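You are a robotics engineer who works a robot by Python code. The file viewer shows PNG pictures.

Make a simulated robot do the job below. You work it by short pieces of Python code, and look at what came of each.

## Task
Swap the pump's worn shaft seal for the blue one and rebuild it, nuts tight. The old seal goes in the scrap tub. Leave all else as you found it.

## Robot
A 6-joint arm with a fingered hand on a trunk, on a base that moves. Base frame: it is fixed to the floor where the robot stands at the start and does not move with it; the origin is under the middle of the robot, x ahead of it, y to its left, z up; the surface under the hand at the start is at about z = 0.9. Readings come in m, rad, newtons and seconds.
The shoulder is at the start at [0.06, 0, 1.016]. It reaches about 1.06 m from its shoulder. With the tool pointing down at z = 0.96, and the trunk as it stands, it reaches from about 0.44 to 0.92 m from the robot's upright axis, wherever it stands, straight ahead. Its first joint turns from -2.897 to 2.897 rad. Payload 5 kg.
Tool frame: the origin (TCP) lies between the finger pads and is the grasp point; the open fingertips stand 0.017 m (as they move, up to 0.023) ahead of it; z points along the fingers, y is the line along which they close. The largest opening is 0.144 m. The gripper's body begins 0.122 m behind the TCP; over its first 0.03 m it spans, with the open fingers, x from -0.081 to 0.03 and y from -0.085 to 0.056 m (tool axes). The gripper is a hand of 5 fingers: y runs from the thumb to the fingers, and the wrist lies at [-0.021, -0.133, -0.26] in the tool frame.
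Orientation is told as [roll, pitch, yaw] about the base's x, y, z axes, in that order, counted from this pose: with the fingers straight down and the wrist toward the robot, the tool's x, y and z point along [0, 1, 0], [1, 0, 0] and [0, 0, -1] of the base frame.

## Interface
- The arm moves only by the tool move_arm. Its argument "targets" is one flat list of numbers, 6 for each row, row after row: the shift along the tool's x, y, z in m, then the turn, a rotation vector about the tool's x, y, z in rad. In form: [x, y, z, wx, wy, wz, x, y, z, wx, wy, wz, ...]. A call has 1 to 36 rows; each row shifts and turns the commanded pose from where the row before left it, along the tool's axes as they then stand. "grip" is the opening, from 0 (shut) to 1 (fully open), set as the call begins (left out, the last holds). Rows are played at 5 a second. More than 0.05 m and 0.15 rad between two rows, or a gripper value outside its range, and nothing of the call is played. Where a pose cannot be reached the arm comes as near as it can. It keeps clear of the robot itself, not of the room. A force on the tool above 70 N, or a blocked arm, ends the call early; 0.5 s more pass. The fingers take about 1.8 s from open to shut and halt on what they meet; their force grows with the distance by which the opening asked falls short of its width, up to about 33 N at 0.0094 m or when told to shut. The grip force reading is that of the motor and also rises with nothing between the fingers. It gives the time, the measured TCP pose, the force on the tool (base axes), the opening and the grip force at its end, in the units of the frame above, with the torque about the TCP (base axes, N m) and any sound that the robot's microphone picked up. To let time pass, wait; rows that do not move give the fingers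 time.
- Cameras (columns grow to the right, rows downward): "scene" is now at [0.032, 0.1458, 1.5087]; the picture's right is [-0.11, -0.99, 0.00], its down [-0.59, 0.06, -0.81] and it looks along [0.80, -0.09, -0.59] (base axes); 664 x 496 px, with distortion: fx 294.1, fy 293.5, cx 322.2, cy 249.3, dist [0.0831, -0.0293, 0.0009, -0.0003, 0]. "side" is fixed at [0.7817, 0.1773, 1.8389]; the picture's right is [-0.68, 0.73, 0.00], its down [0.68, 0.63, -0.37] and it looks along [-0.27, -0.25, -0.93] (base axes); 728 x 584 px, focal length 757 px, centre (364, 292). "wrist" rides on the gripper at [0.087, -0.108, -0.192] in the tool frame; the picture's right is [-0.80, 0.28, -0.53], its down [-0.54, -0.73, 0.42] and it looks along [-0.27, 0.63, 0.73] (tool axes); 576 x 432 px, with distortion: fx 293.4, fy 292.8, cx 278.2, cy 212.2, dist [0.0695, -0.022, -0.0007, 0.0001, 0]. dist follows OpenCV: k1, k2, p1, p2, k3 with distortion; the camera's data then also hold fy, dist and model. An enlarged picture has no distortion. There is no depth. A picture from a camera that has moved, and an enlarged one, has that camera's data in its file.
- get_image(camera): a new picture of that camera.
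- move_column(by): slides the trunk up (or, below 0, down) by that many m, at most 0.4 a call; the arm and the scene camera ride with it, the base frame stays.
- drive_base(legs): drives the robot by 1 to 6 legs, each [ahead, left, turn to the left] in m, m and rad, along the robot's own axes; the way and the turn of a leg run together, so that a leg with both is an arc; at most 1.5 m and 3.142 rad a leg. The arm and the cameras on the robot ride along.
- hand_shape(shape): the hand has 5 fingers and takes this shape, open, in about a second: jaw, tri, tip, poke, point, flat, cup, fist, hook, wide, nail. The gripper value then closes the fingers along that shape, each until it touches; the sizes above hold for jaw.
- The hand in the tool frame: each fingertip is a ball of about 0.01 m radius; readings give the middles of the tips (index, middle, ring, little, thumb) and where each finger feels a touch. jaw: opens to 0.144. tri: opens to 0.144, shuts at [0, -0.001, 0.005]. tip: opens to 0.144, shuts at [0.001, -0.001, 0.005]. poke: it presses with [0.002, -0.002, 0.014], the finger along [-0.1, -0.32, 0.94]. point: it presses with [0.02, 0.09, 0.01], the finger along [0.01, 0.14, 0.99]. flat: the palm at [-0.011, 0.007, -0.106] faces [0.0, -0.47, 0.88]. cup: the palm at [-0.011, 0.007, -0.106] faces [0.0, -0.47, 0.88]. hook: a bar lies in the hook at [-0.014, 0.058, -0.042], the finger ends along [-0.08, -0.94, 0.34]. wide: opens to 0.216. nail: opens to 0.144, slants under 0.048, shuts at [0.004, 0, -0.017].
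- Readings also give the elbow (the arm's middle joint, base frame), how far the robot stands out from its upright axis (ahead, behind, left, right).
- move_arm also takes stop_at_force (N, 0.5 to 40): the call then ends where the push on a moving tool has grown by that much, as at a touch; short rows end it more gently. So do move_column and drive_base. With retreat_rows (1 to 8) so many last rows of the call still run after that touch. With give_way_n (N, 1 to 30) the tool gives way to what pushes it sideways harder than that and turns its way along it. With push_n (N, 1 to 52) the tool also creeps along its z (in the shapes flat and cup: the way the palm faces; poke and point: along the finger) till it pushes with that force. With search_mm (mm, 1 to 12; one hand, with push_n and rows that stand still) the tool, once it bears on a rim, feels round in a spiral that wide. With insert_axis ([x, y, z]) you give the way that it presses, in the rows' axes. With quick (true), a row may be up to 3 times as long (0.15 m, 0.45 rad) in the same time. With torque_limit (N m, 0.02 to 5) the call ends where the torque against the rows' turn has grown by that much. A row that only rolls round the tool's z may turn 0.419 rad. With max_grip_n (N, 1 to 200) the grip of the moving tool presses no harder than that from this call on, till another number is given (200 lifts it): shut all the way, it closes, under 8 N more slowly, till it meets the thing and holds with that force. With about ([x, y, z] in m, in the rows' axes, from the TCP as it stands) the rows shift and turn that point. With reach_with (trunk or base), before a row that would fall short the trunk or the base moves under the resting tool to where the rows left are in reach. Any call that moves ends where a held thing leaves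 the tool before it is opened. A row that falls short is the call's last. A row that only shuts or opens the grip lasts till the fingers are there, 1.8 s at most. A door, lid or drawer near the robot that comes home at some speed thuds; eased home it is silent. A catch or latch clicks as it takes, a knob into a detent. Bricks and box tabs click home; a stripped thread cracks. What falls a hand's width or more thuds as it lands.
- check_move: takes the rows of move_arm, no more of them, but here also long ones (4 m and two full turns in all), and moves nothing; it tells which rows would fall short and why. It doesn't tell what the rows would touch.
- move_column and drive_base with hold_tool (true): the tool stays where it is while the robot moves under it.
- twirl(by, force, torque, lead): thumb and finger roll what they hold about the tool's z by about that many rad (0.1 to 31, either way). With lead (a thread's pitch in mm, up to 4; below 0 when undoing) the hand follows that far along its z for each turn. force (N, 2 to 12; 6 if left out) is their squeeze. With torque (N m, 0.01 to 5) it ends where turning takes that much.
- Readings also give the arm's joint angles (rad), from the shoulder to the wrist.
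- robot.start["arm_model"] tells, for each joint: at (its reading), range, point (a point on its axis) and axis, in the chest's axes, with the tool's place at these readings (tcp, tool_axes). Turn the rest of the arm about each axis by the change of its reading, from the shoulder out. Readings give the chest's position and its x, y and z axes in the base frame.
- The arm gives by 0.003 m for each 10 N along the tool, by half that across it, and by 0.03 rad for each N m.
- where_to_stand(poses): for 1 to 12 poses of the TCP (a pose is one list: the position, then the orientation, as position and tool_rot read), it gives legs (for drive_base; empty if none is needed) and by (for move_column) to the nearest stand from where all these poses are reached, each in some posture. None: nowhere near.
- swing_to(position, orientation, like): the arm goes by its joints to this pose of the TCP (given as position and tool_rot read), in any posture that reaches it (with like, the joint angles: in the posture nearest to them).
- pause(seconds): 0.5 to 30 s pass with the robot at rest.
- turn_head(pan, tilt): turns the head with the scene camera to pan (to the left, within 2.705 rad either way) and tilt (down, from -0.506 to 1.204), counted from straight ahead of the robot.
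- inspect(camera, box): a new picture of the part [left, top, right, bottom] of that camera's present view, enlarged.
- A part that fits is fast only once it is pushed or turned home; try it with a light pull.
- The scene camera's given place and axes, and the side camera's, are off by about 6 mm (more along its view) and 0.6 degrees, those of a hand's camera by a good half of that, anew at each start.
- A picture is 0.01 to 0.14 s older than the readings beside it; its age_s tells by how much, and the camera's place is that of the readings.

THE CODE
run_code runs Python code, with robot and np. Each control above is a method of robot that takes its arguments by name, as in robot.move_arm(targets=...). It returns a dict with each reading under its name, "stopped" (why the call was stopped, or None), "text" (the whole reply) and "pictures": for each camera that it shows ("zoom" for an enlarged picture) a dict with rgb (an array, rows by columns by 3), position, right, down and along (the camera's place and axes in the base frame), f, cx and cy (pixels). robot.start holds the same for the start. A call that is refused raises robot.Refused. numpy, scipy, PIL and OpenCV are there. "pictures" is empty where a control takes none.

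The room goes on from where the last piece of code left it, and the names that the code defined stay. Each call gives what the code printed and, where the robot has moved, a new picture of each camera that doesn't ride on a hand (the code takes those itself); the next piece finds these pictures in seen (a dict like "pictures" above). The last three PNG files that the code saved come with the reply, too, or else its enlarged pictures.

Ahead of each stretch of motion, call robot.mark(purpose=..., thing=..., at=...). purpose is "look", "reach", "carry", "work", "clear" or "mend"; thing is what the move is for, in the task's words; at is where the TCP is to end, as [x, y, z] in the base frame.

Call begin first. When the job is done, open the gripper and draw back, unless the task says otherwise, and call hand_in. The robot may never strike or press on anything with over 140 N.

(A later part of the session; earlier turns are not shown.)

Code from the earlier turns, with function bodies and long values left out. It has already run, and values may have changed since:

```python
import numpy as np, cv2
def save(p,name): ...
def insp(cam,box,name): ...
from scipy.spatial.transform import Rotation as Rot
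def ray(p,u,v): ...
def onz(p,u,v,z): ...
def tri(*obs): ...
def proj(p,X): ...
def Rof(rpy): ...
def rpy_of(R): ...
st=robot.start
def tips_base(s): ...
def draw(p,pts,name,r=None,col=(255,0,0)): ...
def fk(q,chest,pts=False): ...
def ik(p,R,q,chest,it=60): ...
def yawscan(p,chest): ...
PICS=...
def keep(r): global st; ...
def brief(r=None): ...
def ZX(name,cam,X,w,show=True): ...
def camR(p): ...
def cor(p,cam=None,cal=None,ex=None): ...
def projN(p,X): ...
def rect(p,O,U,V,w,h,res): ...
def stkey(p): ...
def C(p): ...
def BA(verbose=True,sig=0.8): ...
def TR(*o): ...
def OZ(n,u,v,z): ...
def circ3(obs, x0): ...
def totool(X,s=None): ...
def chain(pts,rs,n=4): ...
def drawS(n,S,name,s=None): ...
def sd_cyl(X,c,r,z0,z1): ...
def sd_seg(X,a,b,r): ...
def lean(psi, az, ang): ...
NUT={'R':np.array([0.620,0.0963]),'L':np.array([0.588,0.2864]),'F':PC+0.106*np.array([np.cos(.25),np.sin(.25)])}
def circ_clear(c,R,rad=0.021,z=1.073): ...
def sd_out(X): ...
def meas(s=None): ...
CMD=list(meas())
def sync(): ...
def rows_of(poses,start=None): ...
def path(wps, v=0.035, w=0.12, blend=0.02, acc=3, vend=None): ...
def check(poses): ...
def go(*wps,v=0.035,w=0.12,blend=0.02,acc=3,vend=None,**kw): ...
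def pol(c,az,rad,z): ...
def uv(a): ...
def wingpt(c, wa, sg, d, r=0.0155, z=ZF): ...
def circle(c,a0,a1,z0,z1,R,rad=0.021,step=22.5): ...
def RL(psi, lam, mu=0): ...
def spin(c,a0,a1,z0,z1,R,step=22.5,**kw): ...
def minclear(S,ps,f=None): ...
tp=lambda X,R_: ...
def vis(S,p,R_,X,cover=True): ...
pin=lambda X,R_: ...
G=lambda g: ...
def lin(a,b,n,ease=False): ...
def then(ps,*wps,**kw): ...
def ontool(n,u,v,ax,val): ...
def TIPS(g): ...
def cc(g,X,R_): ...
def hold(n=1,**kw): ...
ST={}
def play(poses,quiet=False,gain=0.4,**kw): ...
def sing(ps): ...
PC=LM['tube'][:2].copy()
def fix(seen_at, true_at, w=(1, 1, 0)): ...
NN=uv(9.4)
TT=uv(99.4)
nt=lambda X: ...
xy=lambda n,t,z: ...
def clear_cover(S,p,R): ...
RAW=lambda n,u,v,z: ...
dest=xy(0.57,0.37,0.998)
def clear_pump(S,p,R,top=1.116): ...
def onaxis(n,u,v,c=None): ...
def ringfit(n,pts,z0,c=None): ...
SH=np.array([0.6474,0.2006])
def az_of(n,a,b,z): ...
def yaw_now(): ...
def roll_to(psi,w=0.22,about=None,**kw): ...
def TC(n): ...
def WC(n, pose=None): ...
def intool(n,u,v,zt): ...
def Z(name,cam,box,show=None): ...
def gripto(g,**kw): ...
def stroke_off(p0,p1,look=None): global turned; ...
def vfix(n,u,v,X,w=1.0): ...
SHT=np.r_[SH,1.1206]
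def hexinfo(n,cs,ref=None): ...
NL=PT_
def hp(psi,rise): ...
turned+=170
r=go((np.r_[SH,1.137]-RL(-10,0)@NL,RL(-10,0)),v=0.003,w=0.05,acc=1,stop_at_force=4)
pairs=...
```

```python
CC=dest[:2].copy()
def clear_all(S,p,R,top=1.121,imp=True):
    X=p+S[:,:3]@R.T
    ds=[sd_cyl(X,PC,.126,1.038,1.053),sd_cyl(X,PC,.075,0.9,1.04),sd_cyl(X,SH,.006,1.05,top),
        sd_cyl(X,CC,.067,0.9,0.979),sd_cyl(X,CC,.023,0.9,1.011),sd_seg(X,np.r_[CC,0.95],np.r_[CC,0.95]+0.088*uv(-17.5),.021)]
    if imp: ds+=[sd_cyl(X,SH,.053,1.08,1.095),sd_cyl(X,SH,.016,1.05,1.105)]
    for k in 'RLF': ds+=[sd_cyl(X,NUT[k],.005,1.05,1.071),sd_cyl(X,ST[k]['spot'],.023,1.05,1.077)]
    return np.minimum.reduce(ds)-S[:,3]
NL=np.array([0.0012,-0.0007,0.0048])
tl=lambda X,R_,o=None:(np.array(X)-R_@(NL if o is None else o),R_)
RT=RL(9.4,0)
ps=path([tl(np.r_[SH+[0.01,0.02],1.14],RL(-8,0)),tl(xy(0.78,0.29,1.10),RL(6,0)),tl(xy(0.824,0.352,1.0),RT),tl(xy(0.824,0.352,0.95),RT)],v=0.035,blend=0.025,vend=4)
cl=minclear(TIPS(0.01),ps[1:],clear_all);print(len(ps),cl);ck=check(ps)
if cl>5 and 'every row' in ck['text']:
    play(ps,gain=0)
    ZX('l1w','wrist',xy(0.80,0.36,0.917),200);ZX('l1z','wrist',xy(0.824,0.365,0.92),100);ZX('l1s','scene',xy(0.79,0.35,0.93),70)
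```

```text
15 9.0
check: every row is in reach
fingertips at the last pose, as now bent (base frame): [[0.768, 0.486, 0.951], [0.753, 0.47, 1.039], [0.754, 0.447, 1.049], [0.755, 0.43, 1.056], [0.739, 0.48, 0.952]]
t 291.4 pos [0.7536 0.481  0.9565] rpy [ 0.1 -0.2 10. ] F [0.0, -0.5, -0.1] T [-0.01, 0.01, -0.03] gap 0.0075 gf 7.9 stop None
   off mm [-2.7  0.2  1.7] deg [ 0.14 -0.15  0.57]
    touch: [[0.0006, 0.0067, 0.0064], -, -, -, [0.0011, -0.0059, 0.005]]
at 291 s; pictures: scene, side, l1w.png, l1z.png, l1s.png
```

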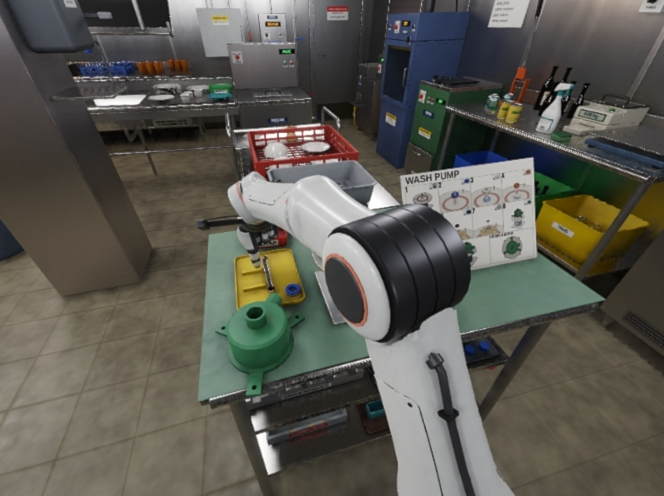

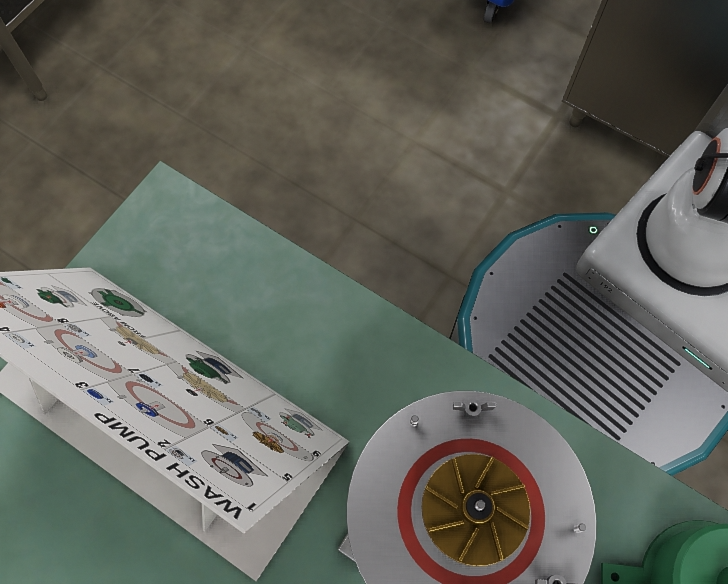

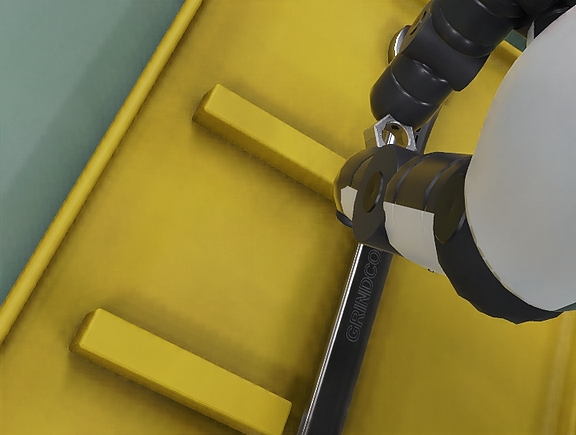

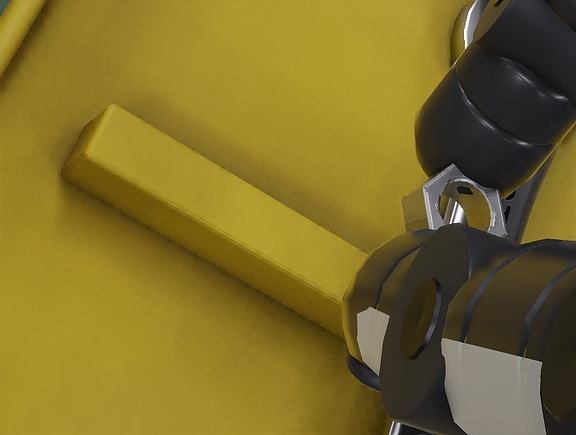

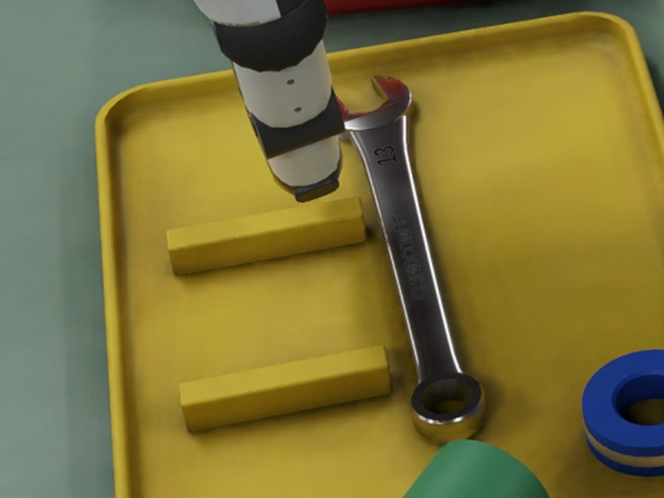

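```python
pts=[('l1z',112,104),('l1z',85,152),('l1w',99,308),('l1w',78,346),('l1w',292,402),('l1w',280,435)]
for z in (0.913,0.916,0.919):
    print(z,[tuple(np.round([X@NN,X@TT],4)) for X in [onz(WC(n),u,v,z) for n,u,v in pts]])
for (n,u,v),b in zip(pts,[(156,183),(158,203),(168,335),(171,357),(372,298)]):
    X,e=tri((WC(n),u,v),(C('k2t'),*b));print(X,nt(X),e)
cs=[(453,163),(501,193),(507,240),(422,187),(429,232)]
print('nut',[intool('l1z',u,v,0.002) for u,v in cs], intool('l1z',466,212,0.002))
```

```text
0.913 [(np.float64(0.8316), np.float64(0.3955)), (np.float64(0.8225), np.float64(0.3958)), (np.float64(0.7612), np.float64(0.396)), (np.float64(0.7515), np.float64(0.3962)), (np.float64(0.7611), np.float64(0.3362)), (np.float64(0.7527), np.float64(0.3363))]
0.916 [(np.float64(0.8301), np.float64(0.3961)), (np.float64(0.8212), np.float64(0.3964)), (np.float64(0.7607), np.float64(0.3965)), (np.float64(0.751), np.float64(0.3968)), (np.float64(0.7605), np.float64(0.3375)), (np.float64(0.7522), np.float64(0.3376))]
0.919 [(np.float64(0.8286), np.float64(0.3967)), (np.float64(0.8198), np.float64(0.3969)), (np.float64(0.7601), np.float64(0.3971)), (np.float64(0.7506), np.float64(0.3973)), (np.float64(0.76), np.float64(0.3388)), (np.float64(0.7517), np.float64(0.3389))]
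[0.7526 0.528  0.9168] (0.829, 0.398) [0.0019, 0.0019]
[0.7445 0.5267 0.9155] (0.82, 0.398) [0.0018, 0.0018]
[0.6849 0.5169 0.9154] (0.76, 0.398) [0.0018, 0.0018]
[0.6756 0.5153 0.9152] (0.751, 0.398) [0.0015, 0.0015]
[0.6943 0.4584 0.9156] (0.76, 0.339) [0.0016, 0.0016]
nut [array([0.0041, 0.0065, 0.002 ]), array([-0.0047,  0.0065,  0.002 ]), array([-0.008 ,  0.0004,  0.002 ]), array([0.0073, 0.0006, 0.002 ]), array([ 0.004 , -0.0049,  0.002 ])] [-0.0004  0.0008  0.002 ]
at 291 s; pictures: none, as the robot has not moved
```

```python
o=np.array([0.0003,0.0004,0.0085])
ST['hex']=xy(0.8255,0.348,0.9155)
go(tl(ST['hex']+[0,0,0.005],RT,o),v=0.012,gain=0)
r=go(tl(ST['hex']-[0,0,0.003],RT,o),v=0.0012,acc=1,stop_at_force=2)
print(CMD[0],st['touch'])
ZX('l2z','wrist',ST['hex'],64)
```

```text
t 292.8 pos [0.7554 0.479  0.9297] rpy [ 0.1 -0.2 10. ] F [0.0, 0.6, -0.4] T [0.01, 0.01, 0.0] gap 0.0075 gf 7.3 stop None
   off mm [-1.8  1.2  0.7] deg [ 0.14 -0.15  0.57]
    touch: [[0.0014, 0.0071, 0.0058], -, -, -, [0.0015, -0.0067, 0.0052]]
t 295.2 pos [0.7557 0.4795 0.924 ] rpy [ 0.1 -0.2 10. ] F [0.3, 0.6, 2.0] T [0.02, 0.0, 0.01] gap 0.0075 gf 7.5 stop stopped in row 7: the force on the tool changed by as much as was asked; the commanded pose now lies on the row's line, as far along as the tool got
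   off mm [-1.5  1.7  3. ] deg [ 0.14 -0.15  0.57]
    touch: [[0.001, 0.0067, 0.0058], -, -, -, [0.0009, -0.0058, 0.0053]]
[0.7572 0.4778 0.924 ] [[0.001, 0.0067, 0.0058], None, None, None, [0.0009, -0.0058, 0.0053]]
at 295 s; pictures: scene, side, l2z.png
```

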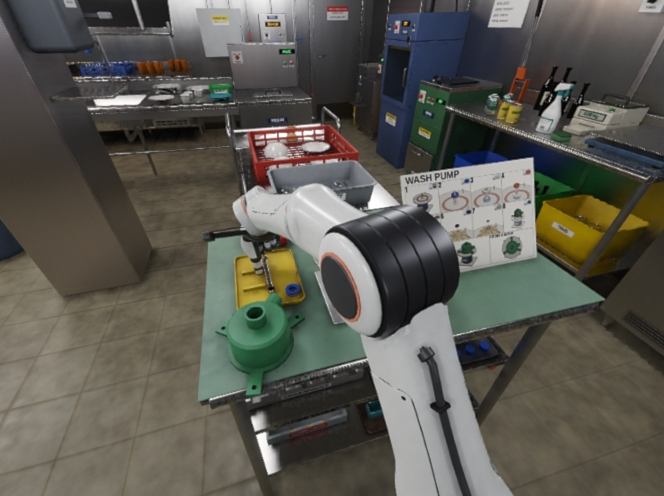

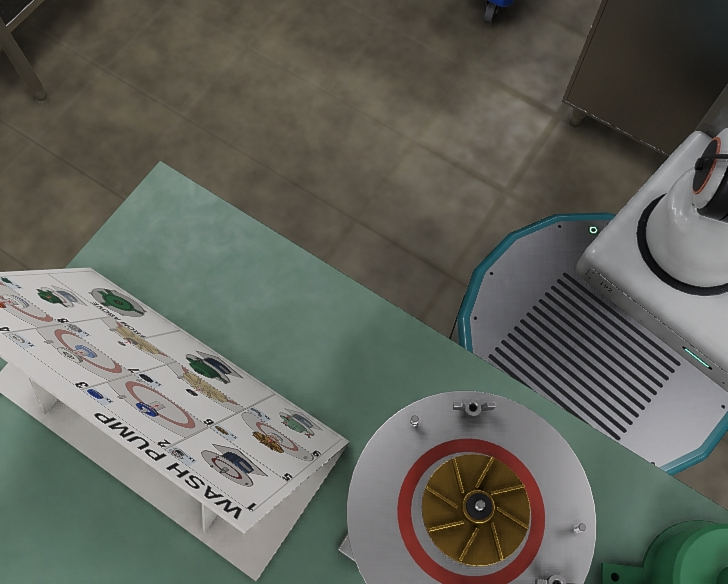

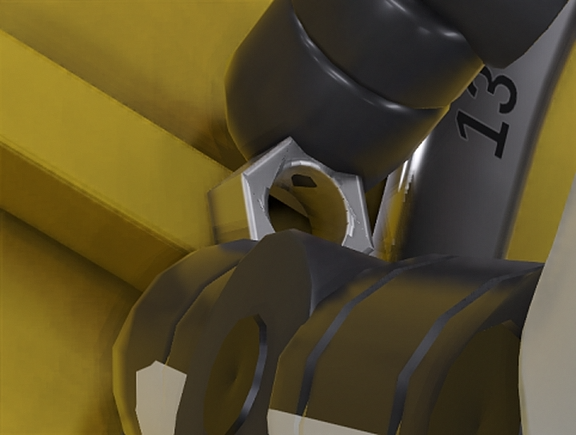

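```python
robot.mark(purpose='clear',thing='impeller hex nut',at=list(CMD[0]+[0,0,0.04]))
gripto(0.02)
ZX('l3z','wrist',ST['hex'],64)
NL=np.array([0.0005,-0.0008,0.0048])
RW=RL(0,0)
ps=path([(CMD[0]+[0,0,0.06],RT),tl(xy(0.78,0.29,1.10),RL(6,0)),tl(np.r_[SH+[0.008,0.016],1.145],RW),tl(np.r_[SH,1.133],RW)],v=0.035,blend=0.022,vend=4)
cl=minclear(TIPS(0.036),ps[1:],clear_all);print(len(ps),cl);ck=check(ps)
if cl>5 and 'every row' in ck['text']:
    robot.mark(purpose='reach',thing='black washer',at=list(np.r_[SH,1.116]))
    play(ps,gain=0,grip=G(0.034))
    ZX('m1w','wrist',np.r_[SH,1.112],64);ZX('m1s','scene',xy(0.82,0.36,0.92),40)
```

```text
15 15.0
check: every row is in reach
fingertips at the last pose, as now bent (base frame): [[0.668, 0.202, 1.131], [0.643, 0.187, 1.207], [0.639, 0.164, 1.217], [0.637, 0.148, 1.227], [0.627, 0.2, 1.132]]
t 300.8 pos [0.6492 0.2002 1.1372] rpy [0.  0.1 0.7] F [-0.7, 0.6, -0.9] T [0.01, -0.06, -0.03] gap 0.031 gf 0.1 stop None
   off mm [ 1.   0.1 -0.6] deg [-0.    0.06  0.74]
at 301 s; pictures: scene, side, l3z.png, m1w.png, m1s.png
```

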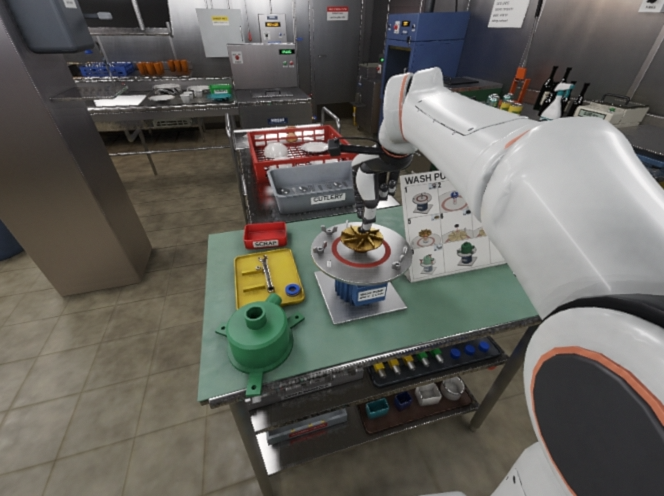

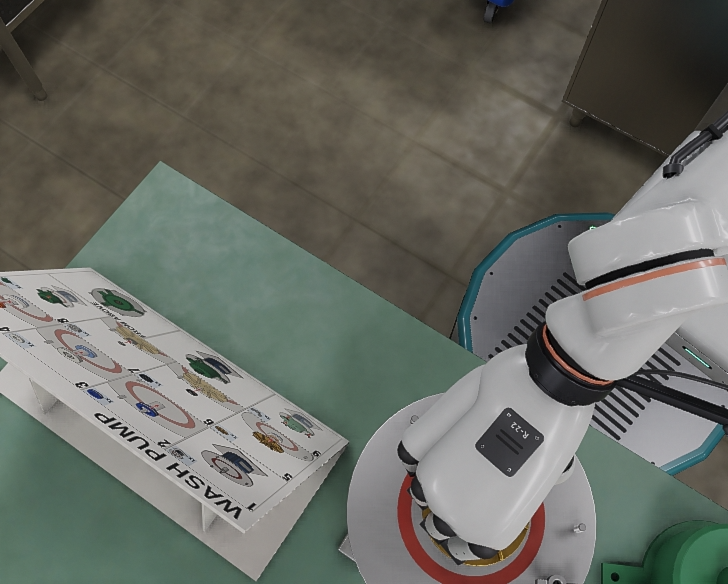

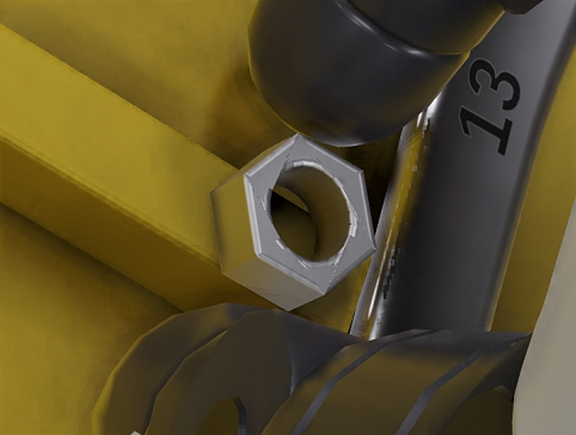

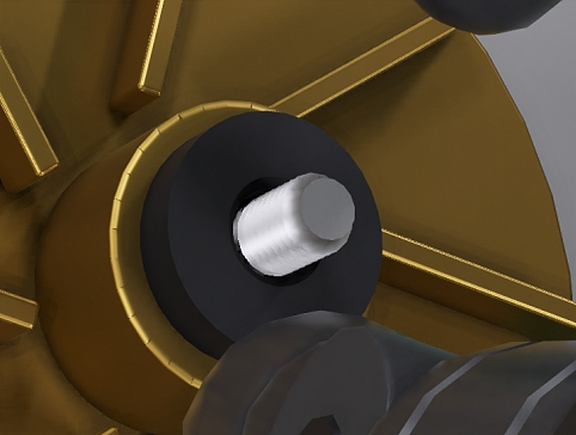

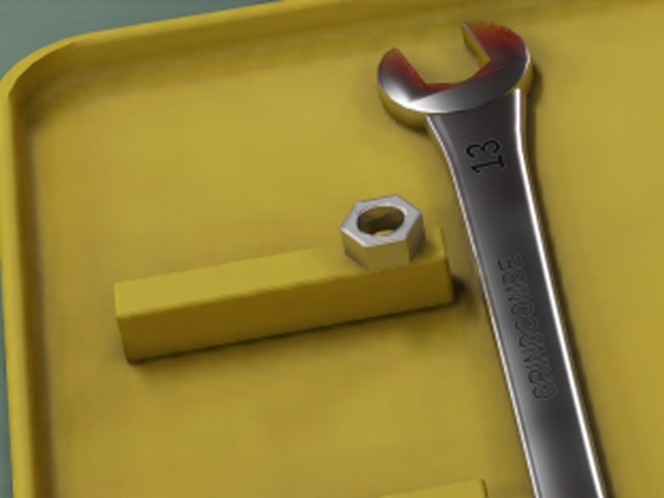

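```python
def rfix(n=4):
    # the tracked orientation drifts after stops: pull it to the last readings
    d=Rot.from_matrix(meas()[1]@CMD[1].T).as_rotvec();CMD[1]=Rot.from_rotvec(0.8*d).as_matrix()@CMD[1];print('rfix',np.round(np.degrees(d),2))
rfix();PICS['m1w']['cmd']=(np.array(CMD[0]),CMD[1])
vfix('m1w',328,208,SHT)
go(tl(np.r_[SH,1.1113],RW),v=0.008,gain=0,grip=G(0.034))
gripto(0,max_grip_n=6);brief();print(st['touch'],st['fingertips'])
robot.mark(purpose='carry',thing='black washer',at=list(xy(0.8255,0.383,0.926)))
r=go(tl(np.r_[SH,1.134],RW),v=0.005,acc=2,gain=0,stop_at_force=4)
ZX('m2w','wrist',np.r_[SH,1.125],80)
```

```text
rfix [-0.    0.06  0.74]
vfix mm [ 0.6  0.3 -0. ]
t 302.0 pos [0.6463 0.2002 1.1153] rpy [0.5 0.  0.2] F [-0.2, 0.6, -0.3] T [0.02, -0.01, -0.02] gap 0.031 gf 0.0 stop None
   off mm [-1.9  0.1 -0.8] deg [0.46 0.   0.23]
t 303.3 pos [0.6469 0.2011 1.1166] rpy [ 0.3 -0.1  0.2] F [0.3, 0.6, 2.6] T [-0.01, -0.01, 0.0] gap 0.0159 gf 5.9 stop None
[[0.0005, 0.0122, 0.0081], None, None, None, [0.0015, -0.0125, 0.0074]] [[0.0011, 0.0174, 0.0061], [-0.0122, -0.0052, -0.0739], [-0.0352, -0.0093, -0.0855], [-0.0501, -0.0104, -0.0943], [-0.0003, -0.0206, 0.0045]]
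t 304.9 pos [0.648  0.2012 1.1323] rpy [ 0.5 -0.1 -0.3] F [0.2, -0.6, 0.1] T [-0.01, 0.02, 0.02] gap 0.0008 gf 0.0 stop stopped in row 6: the held thing left the tool; the commanded pose is now the measured one
   off mm [-0.2  1.1 -6.5] deg [ 0.46 -0.06 -0.29]
at 305 s; pictures: scene, side, m2w.png
```

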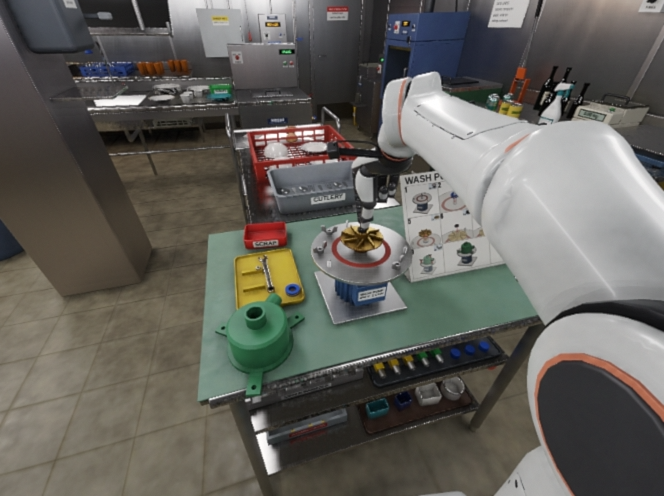

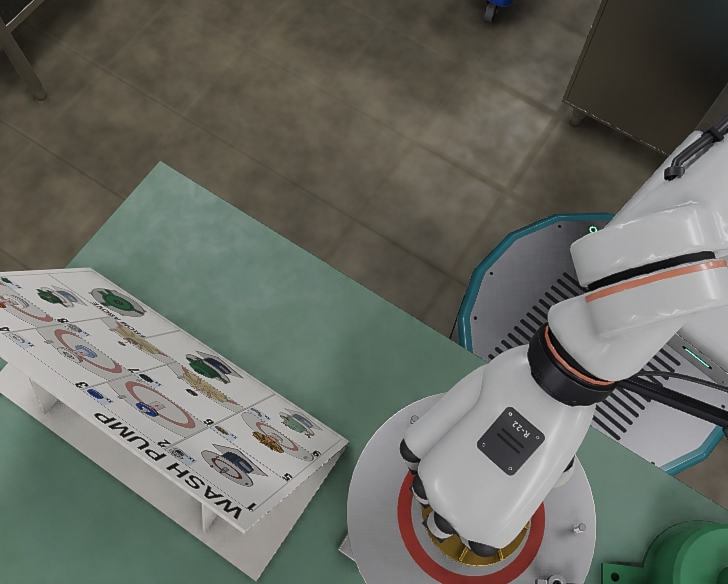

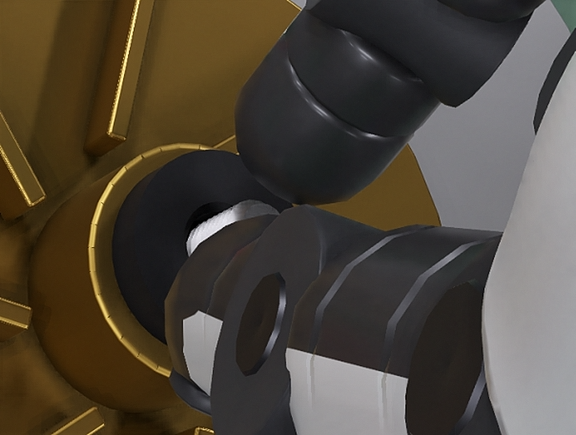

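```python
sync()
robot.mark(purpose='reach',thing='impeller with black washer',at=list(np.r_[SH,1.087]))
keep(robot.hand_shape(shape='tri'));print(st['fingertips'])
ZX('n1w','wrist',np.r_[SH,1.112],64);ZX('n1f','wrist',np.r_[SH,1.09],240);ZX('n1s','scene',np.r_[CC,1.01],50)
```

```text
[[0.0103, 0.0717, 0.008], [-0.0131, 0.0717, 0.0061], [-0.0367, -0.0091, -0.0796], [-0.0524, -0.0118, -0.0869], [0.0002, -0.0801, 0.0048]]
at 306 s; pictures: scene, side, n1w.png, n1f.png, n1s.png
```

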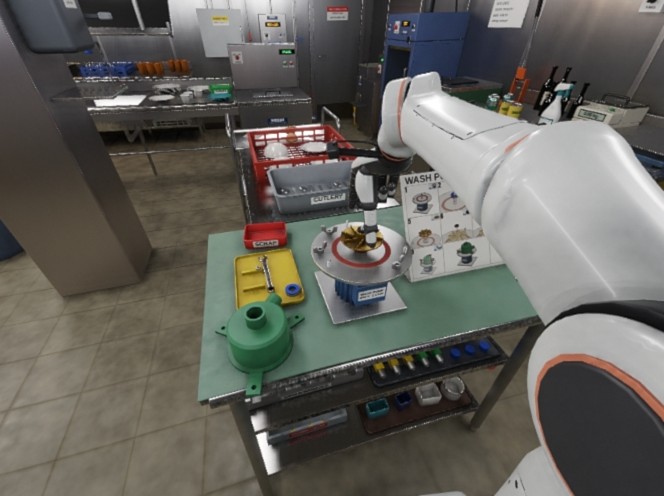

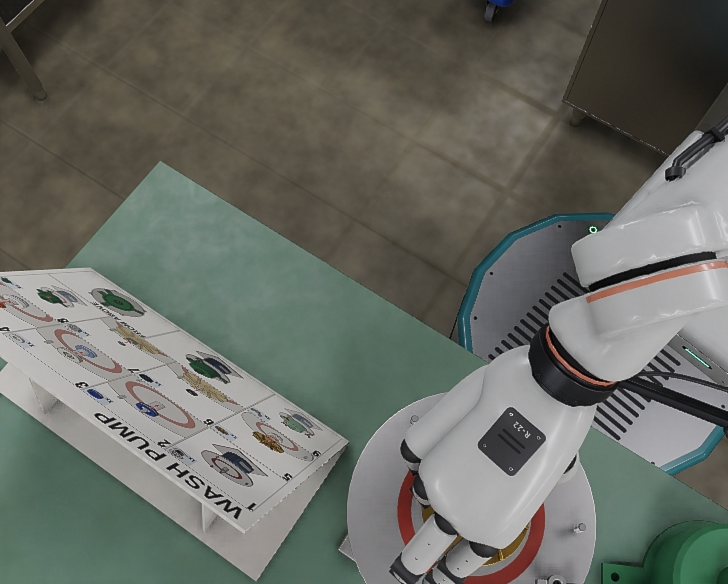

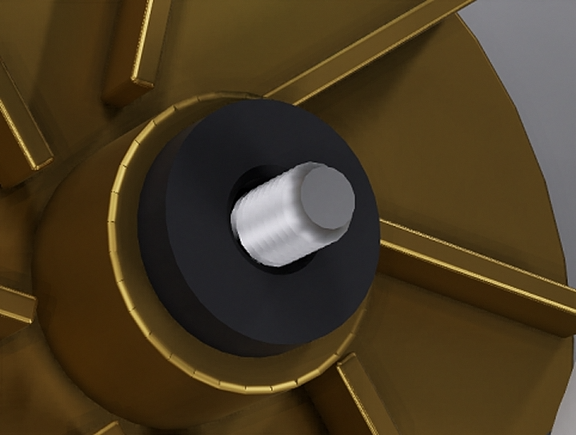

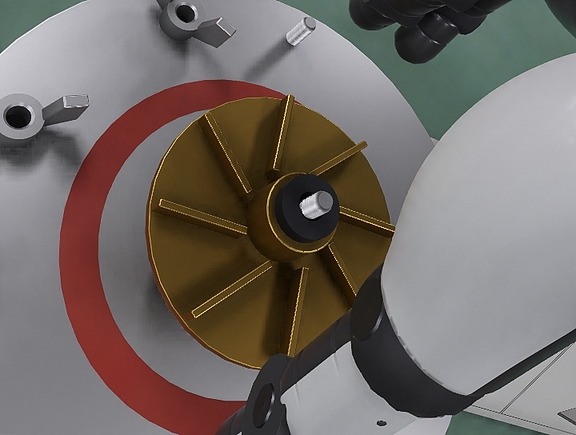

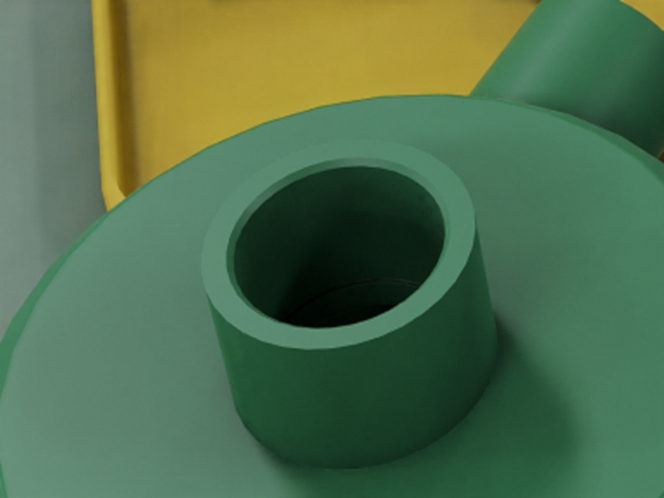

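```python
vfix('n1w',328,197,SHT)
V=np.array([OZ('g1d',u,v,1.094) for u,v in [(297,257),(401,257),(479,331),(488,439),(418,520),(311,520),(231,441),(227,332)]])
va=np.degrees(np.arctan2(V[:,1]-SH[1],V[:,0]-SH[0]));print(va,V.mean(0),np.hypot(V[:,1]-SH[1],V[:,0]-SH[0]))
V0=np.degrees(np.angle(np.exp(8j*np.radians(va)).mean())/8);print(V0)
psi=(V0+22.5+30)%45-30;print(psi)
print('tube',OZ('n1s',339,243,1.0105),CC)
RI=RL(psi,0);GI=np.array([-0.0005,-0.0003,0.0025])
ps=path([tl(np.r_[SH,1.105],RI,GI),tl(np.r_[SH,1.0845],RI,GI)],v=0.012)
play(ps,grip=G(0.122),gain=0);print(st['fingertips'])
gripto(0,max_grip_n=14);brief();print(st['touch'],st['fingertips'])
ZX('n2f','wrist',np.r_[SH,1.09],280);ZX('n2s','scene',np.r_[SH,1.09],70)
```

```text
vfix mm [-0.6  0.5 -0. ]
[-113.8498 -159.3112  155.9168  111.21     65.7714   21.058   -24.1688  -69.0167] [0.6474 0.2005 1.094 ] [0.0506 0.0504 0.0503 0.0503 0.0504 0.0502 0.0505 0.0506]
20.95122977601808
-1.5487702239819185
tube [0.5028 0.4571 1.0105] [0.5019 0.4581]
t 309.9 pos [0.6475 0.2017 1.0869] rpy [-0.1  0.2 -1.2] F [0.3, 0.2, -0.4] T [-0.04, 0.03, -0.03] gap 0.1229 gf 0.0 stop None
   off mm [-0.2  0.6 -0.1] deg [-0.11  0.17  0.35]
[[0.0116, 0.0712, 0.006], [-0.0131, 0.0711, 0.0067], [-0.0344, -0.0107, -0.0776], [-0.0509, -0.0118, -0.0872], [0.0, -0.072, 0.0037]]
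t 311.8 pos [0.6477 0.2016 1.087 ] rpy [-0.1  0.2 -1.2] F [0.6, -0.1, -0.4] T [0.01, -0.06, 0.03] gap 0.0936 gf 13.6 stop None
[[0.0099, 0.0514, 0.0057], [-0.0124, 0.0496, 0.0052], None, None, [0.001, -0.0499, 0.0038]] [[0.0114, 0.0582, 0.0047], [-0.0135, 0.0569, 0.0051], [-0.0349, -0.0093, -0.0855], [-0.0514, -0.0105, -0.0942], [0.0017, -0.0588, 0.0037]]
at 312 s; pictures: scene, side, n2f.png, n2s.png
```

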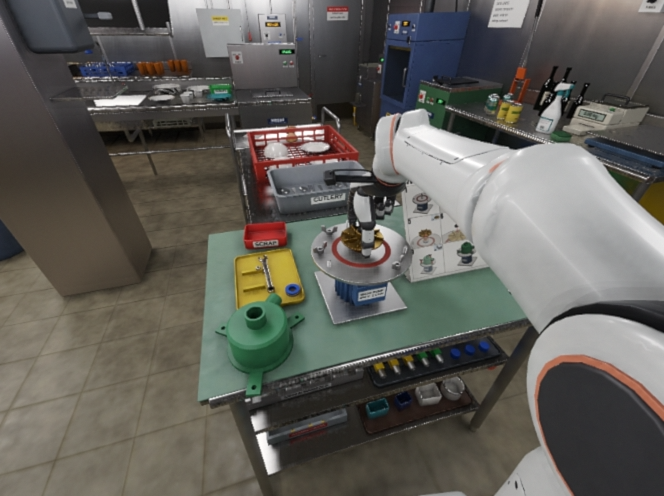

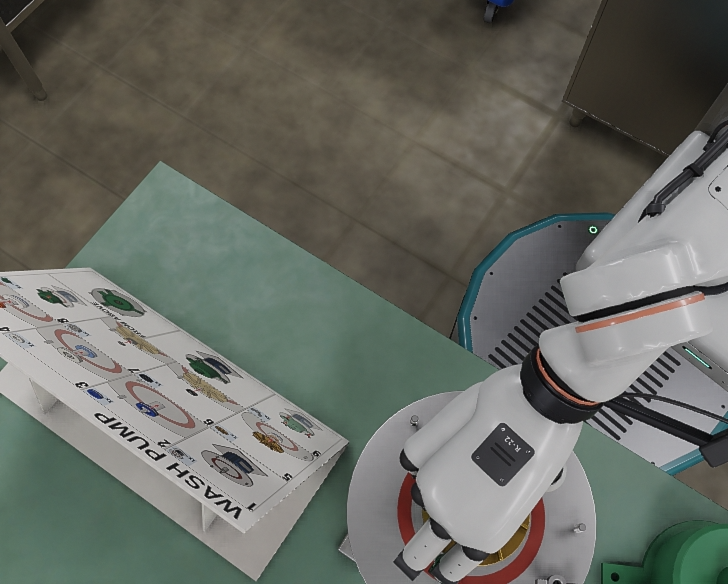

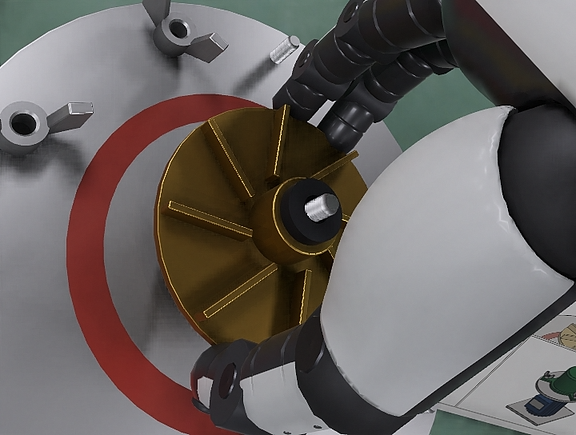

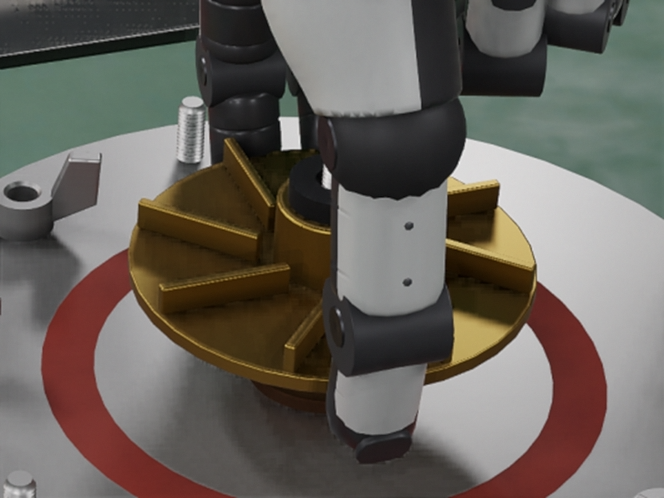

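```python
ZX('n2z','wrist',np.r_[SH,1.108],72,False)
P1=CMD[0].copy();IMP=dict(p=P1.copy(),R=RI)
robot.mark(purpose='carry',thing='impeller with black washer',at=list(np.r_[CC,1.016]))
r=go((P1+[0,0,0.044],RI),v=0.005,acc=2,gain=0,stop_at_force=9)
ZX('n3z','wrist',np.r_[SH,1.152],72);ZX('n3s','scene',np.r_[SH,1.10],70);ZX('n3f','wrist',np.r_[SH,1.13],280)
```

```text
t 314.9 pos [0.648  0.2008 1.1325] rpy [-0.1  0.2 -1.2] F [-0.2, -0.7, -4.5] T [0.0, 0.0, -0.01] gap 0.0945 gf 14.3 stop None
   off mm [ 0.3 -0.3  1.5] deg [-0.11  0.17  0.35]
    touch: [[0.0091, 0.0502, 0.0059], [-0.0126, 0.0491, 0.0052], -, -, [-0.0005, -0.0503, 0.0032]]
at 315 s; pictures: scene, side, n3z.png, n3s.png, n3f.png
```

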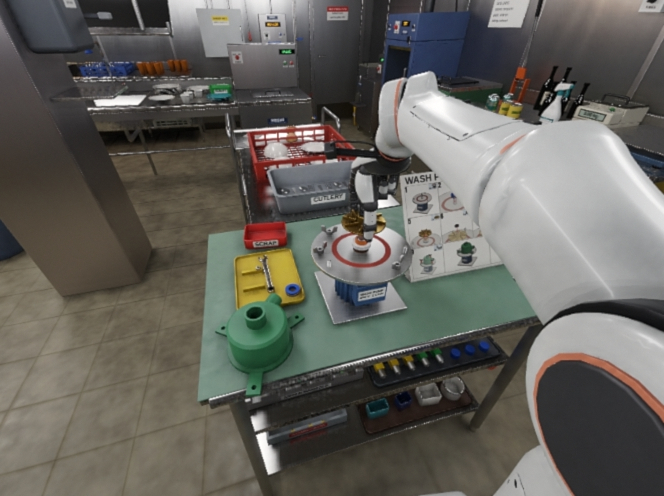

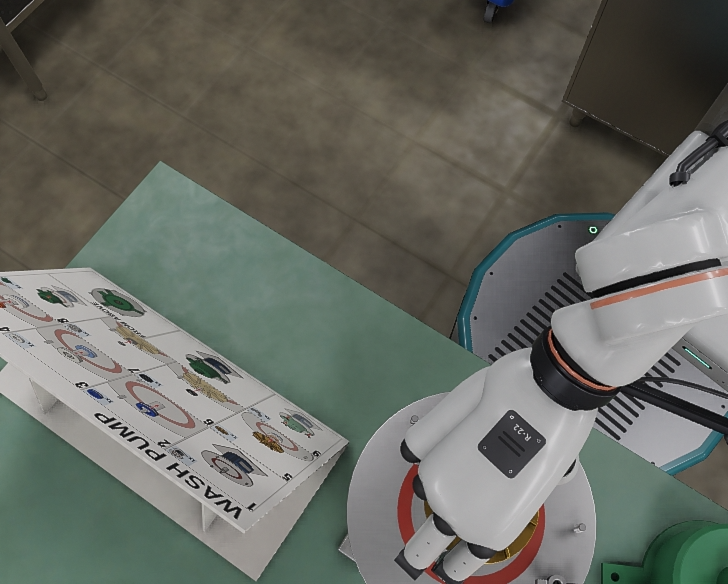

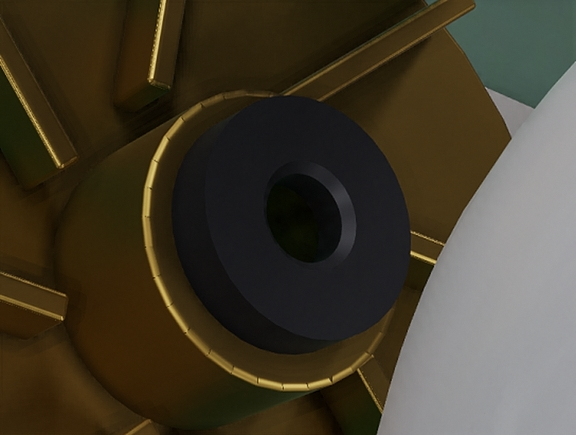

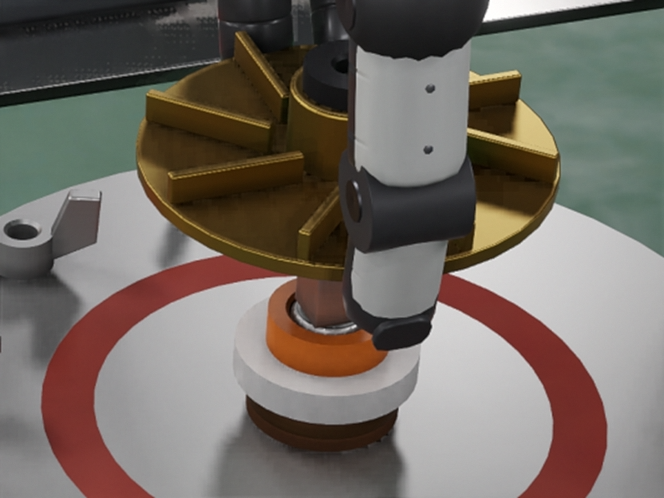

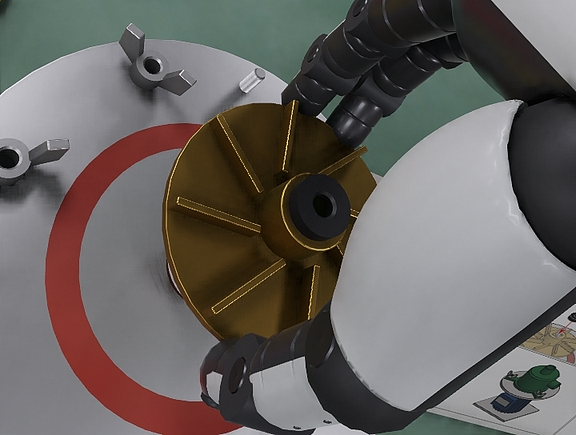

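```python
TUBE=np.array([0.5025,0.4575]);RI2=RL(22,0);GI=np.array([-0.0005,0.0003,0.0055])
ps=path([(CMD[0]+[0,0,0.025],RI),tl(np.r_[0.555,0.375,1.135],RL(14,0),GI),tl(np.r_[TUBE,1.085],RI2,GI),tl(np.r_[TUBE,1.021],RI2,GI)],v=0.022,blend=0.018,acc=4,vend=6)
print(len(ps));ck=check(ps)
if 'every row' in ck['text']:
    play(ps,gain=0)
    ZX('o1s','scene',np.r_[TUBE,1.015],90)
    r=go(tl(np.r_[TUBE,1.005],RI2,GI),v=0.0016,acc=1,stop_at_force=5)
    ZX('o2z','wrist',np.r_[TUBE,1.035],72);Z('o2d','side',[435,470,525,542],True)
```

```text
23
check: every row is in reach
fingertips at the last pose, as now bent (base frame): [[0.551, 0.489, 1.02], [0.56, 0.467, 1.021], [0.509, 0.421, 1.118], [0.514, 0.406, 1.126], [0.447, 0.436, 1.022]]
t 319.9 pos [0.503  0.4582 1.0256] rpy [-0.1  0.1 22.1] F [1.1, 0.4, -4.0] T [0.02, 0.03, 0.0] gap 0.0944 gf 14.4 stop None
   off mm [ 1.   0.3 -0.9] deg [-0.07  0.03  0.06]
    touch: [[0.0097, 0.0514, 0.0061], [-0.012, 0.0491, 0.0045], -, -, [-0.0002, -0.0503, 0.0049]]
t 322.3 pos [0.5012 0.4579 1.0163] rpy [-0.1  0.1 22.1] F [0.0, 0.4, -1.9] T [0.0, 0.01, 0.0] gap 0.094 gf 14.4 stop stopped in row 9: the force on the tool changed by as much as was asked; the commanded pose now lies on the row's line, as far along as the tool got
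   off mm [-0.8  0.   5.8] deg [-0.1   0.08  0.06]
    touch: [[0.0094, 0.0503, 0.0065], [-0.0119, 0.049, 0.0053], -, -, [0.0001, -0.0509, 0.0046]]
at 322 s; pictures: scene, side, o1s.png, o2z.png, o2d.png
```

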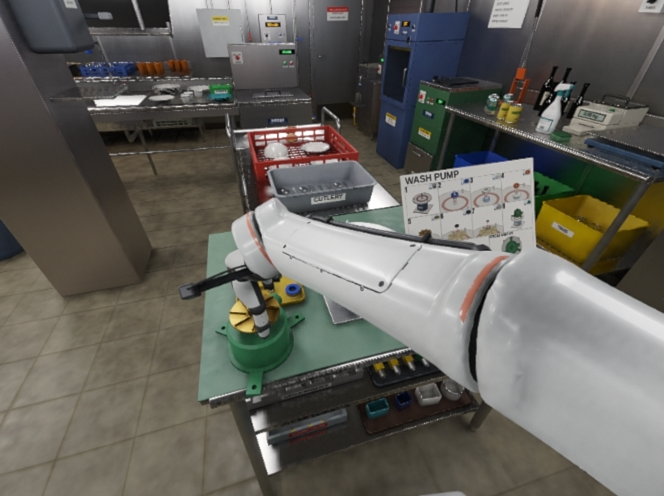

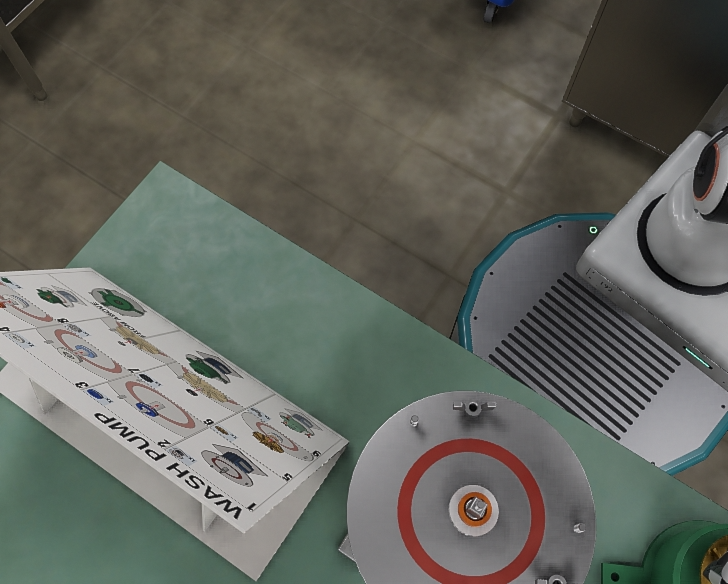

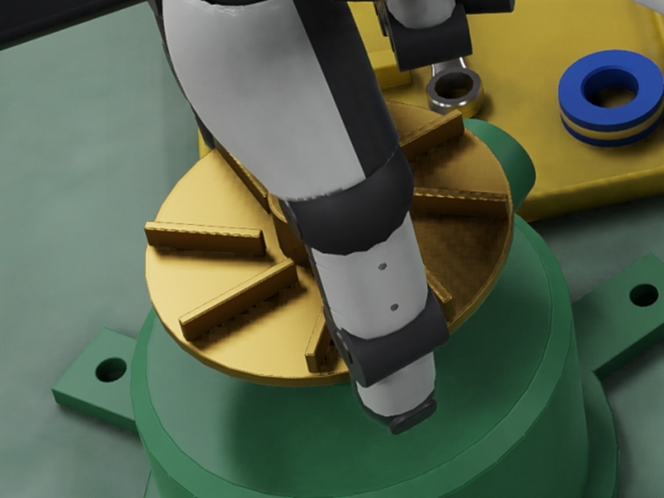

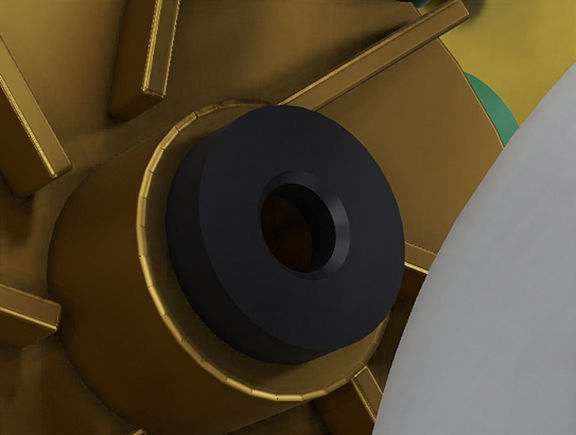

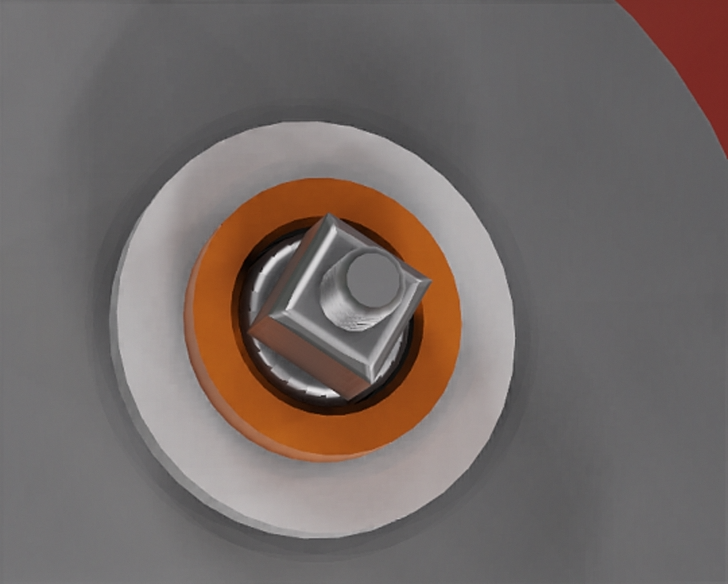

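```python
IMP2=dict(p=CMD[0].copy(),R=RI2)
robot.mark(purpose='clear',thing='impeller with black washer',at=list(CMD[0]+[0,0,0.05]))
gripto(0.118)
def clear_all(S,p,R,top=1.121,imp=False,park=True):
    X=p+S[:,:3]@R.T
    ds=[sd_cyl(X,PC,.126,1.038,1.053),sd_cyl(X,PC,.075,0.9,1.04),sd_cyl(X,SH,.006,1.05,top),sd_cyl(X,SH,.011,1.05,1.104),
        sd_cyl(X,CC,.067,0.9,0.979),sd_cyl(X,CC,.023,0.9,1.011),sd_seg(X,np.r_[CC,0.95],np.r_[CC,0.95]+0.088*uv(-17.5),.021)]
    if imp: ds+=[sd_cyl(X,SH,.053,1.08,1.095),sd_cyl(X,SH,.016,1.05,1.105)]
    if park: ds+=[sd_cyl(X,TUBE,.053,1.01,1.023),sd_cyl(X,TUBE,.016,1.01,1.039)]
    for k in 'RLF': ds+=[sd_cyl(X,NUT[k],.005,1.05,1.071),sd_cyl(X,ST[k]['spot'],.023,1.05,1.077)]
    return np.minimum.reduce(ds)-S[:,3]
def TRI(g):
    S=TIPS(g);a=S[:12].copy();b=S[:12].copy();a[:9,0]+=np.linspace(0.012,0.004,9);b[:,0]=-0.013
    return np.vstack([a,b,S[24:]])
RG_=RL(0,0);GR=np.array([-0.0008,0.0003,0.0035])
ps=path([(CMD[0]+[0,0,0.06],RI2),tl(np.r_[0.555,0.375,1.14],RL(14,0),GR),tl(np.r_[SH,1.148],RG_,GR),tl(np.r_[SH,1.118],RG_,GR)],v=0.033,blend=0.018,vend=4)
cl=minclear(TRI(0.118),ps,clear_all);cl2=minclear(TRI(0.075),ps[4:],clear_all);print(len(ps),cl,cl2);ck=check(ps)
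if min(cl,cl2)>3 and 'every row' in ck['text']:
    robot.mark(purpose='reach',thing='white ring with orange spacer',at=list(np.r_[SH,1.073]))
    play(ps[:4],gain=0,quiet=True);play(ps[4:],gain=0,grip=G(0.075))
    ZX('p1w','wrist',np.r_[SH,1.09],130);ZX('p1s','scene',np.r_[SH,1.085],50);ZX('p1i','scene',np.r_[TUBE,1.02],80)
```

```text
15 4.0 27.7
check: every row is in reach
fingertips at the last pose, as now bent (base frame): [[0.716, 0.213, 1.116], [0.716, 0.188, 1.116], [0.637, 0.165, 1.204], [0.636, 0.148, 1.214], [0.577, 0.2, 1.118]]
t 328.4 pos [0.6472 0.1998 1.1212] rpy [-0.2  0.1  0. ] F [0.0, -0.2, 0.0] T [-0.02, -0.01, 0.03] gap 0.0755 gf 0.1 stop None
   off mm [ 0.1 -1.6 -0.3] deg [-0.17  0.06  0.  ]
at 328 s; pictures: scene, side, p1w.png, p1s.png, p1i.png
```

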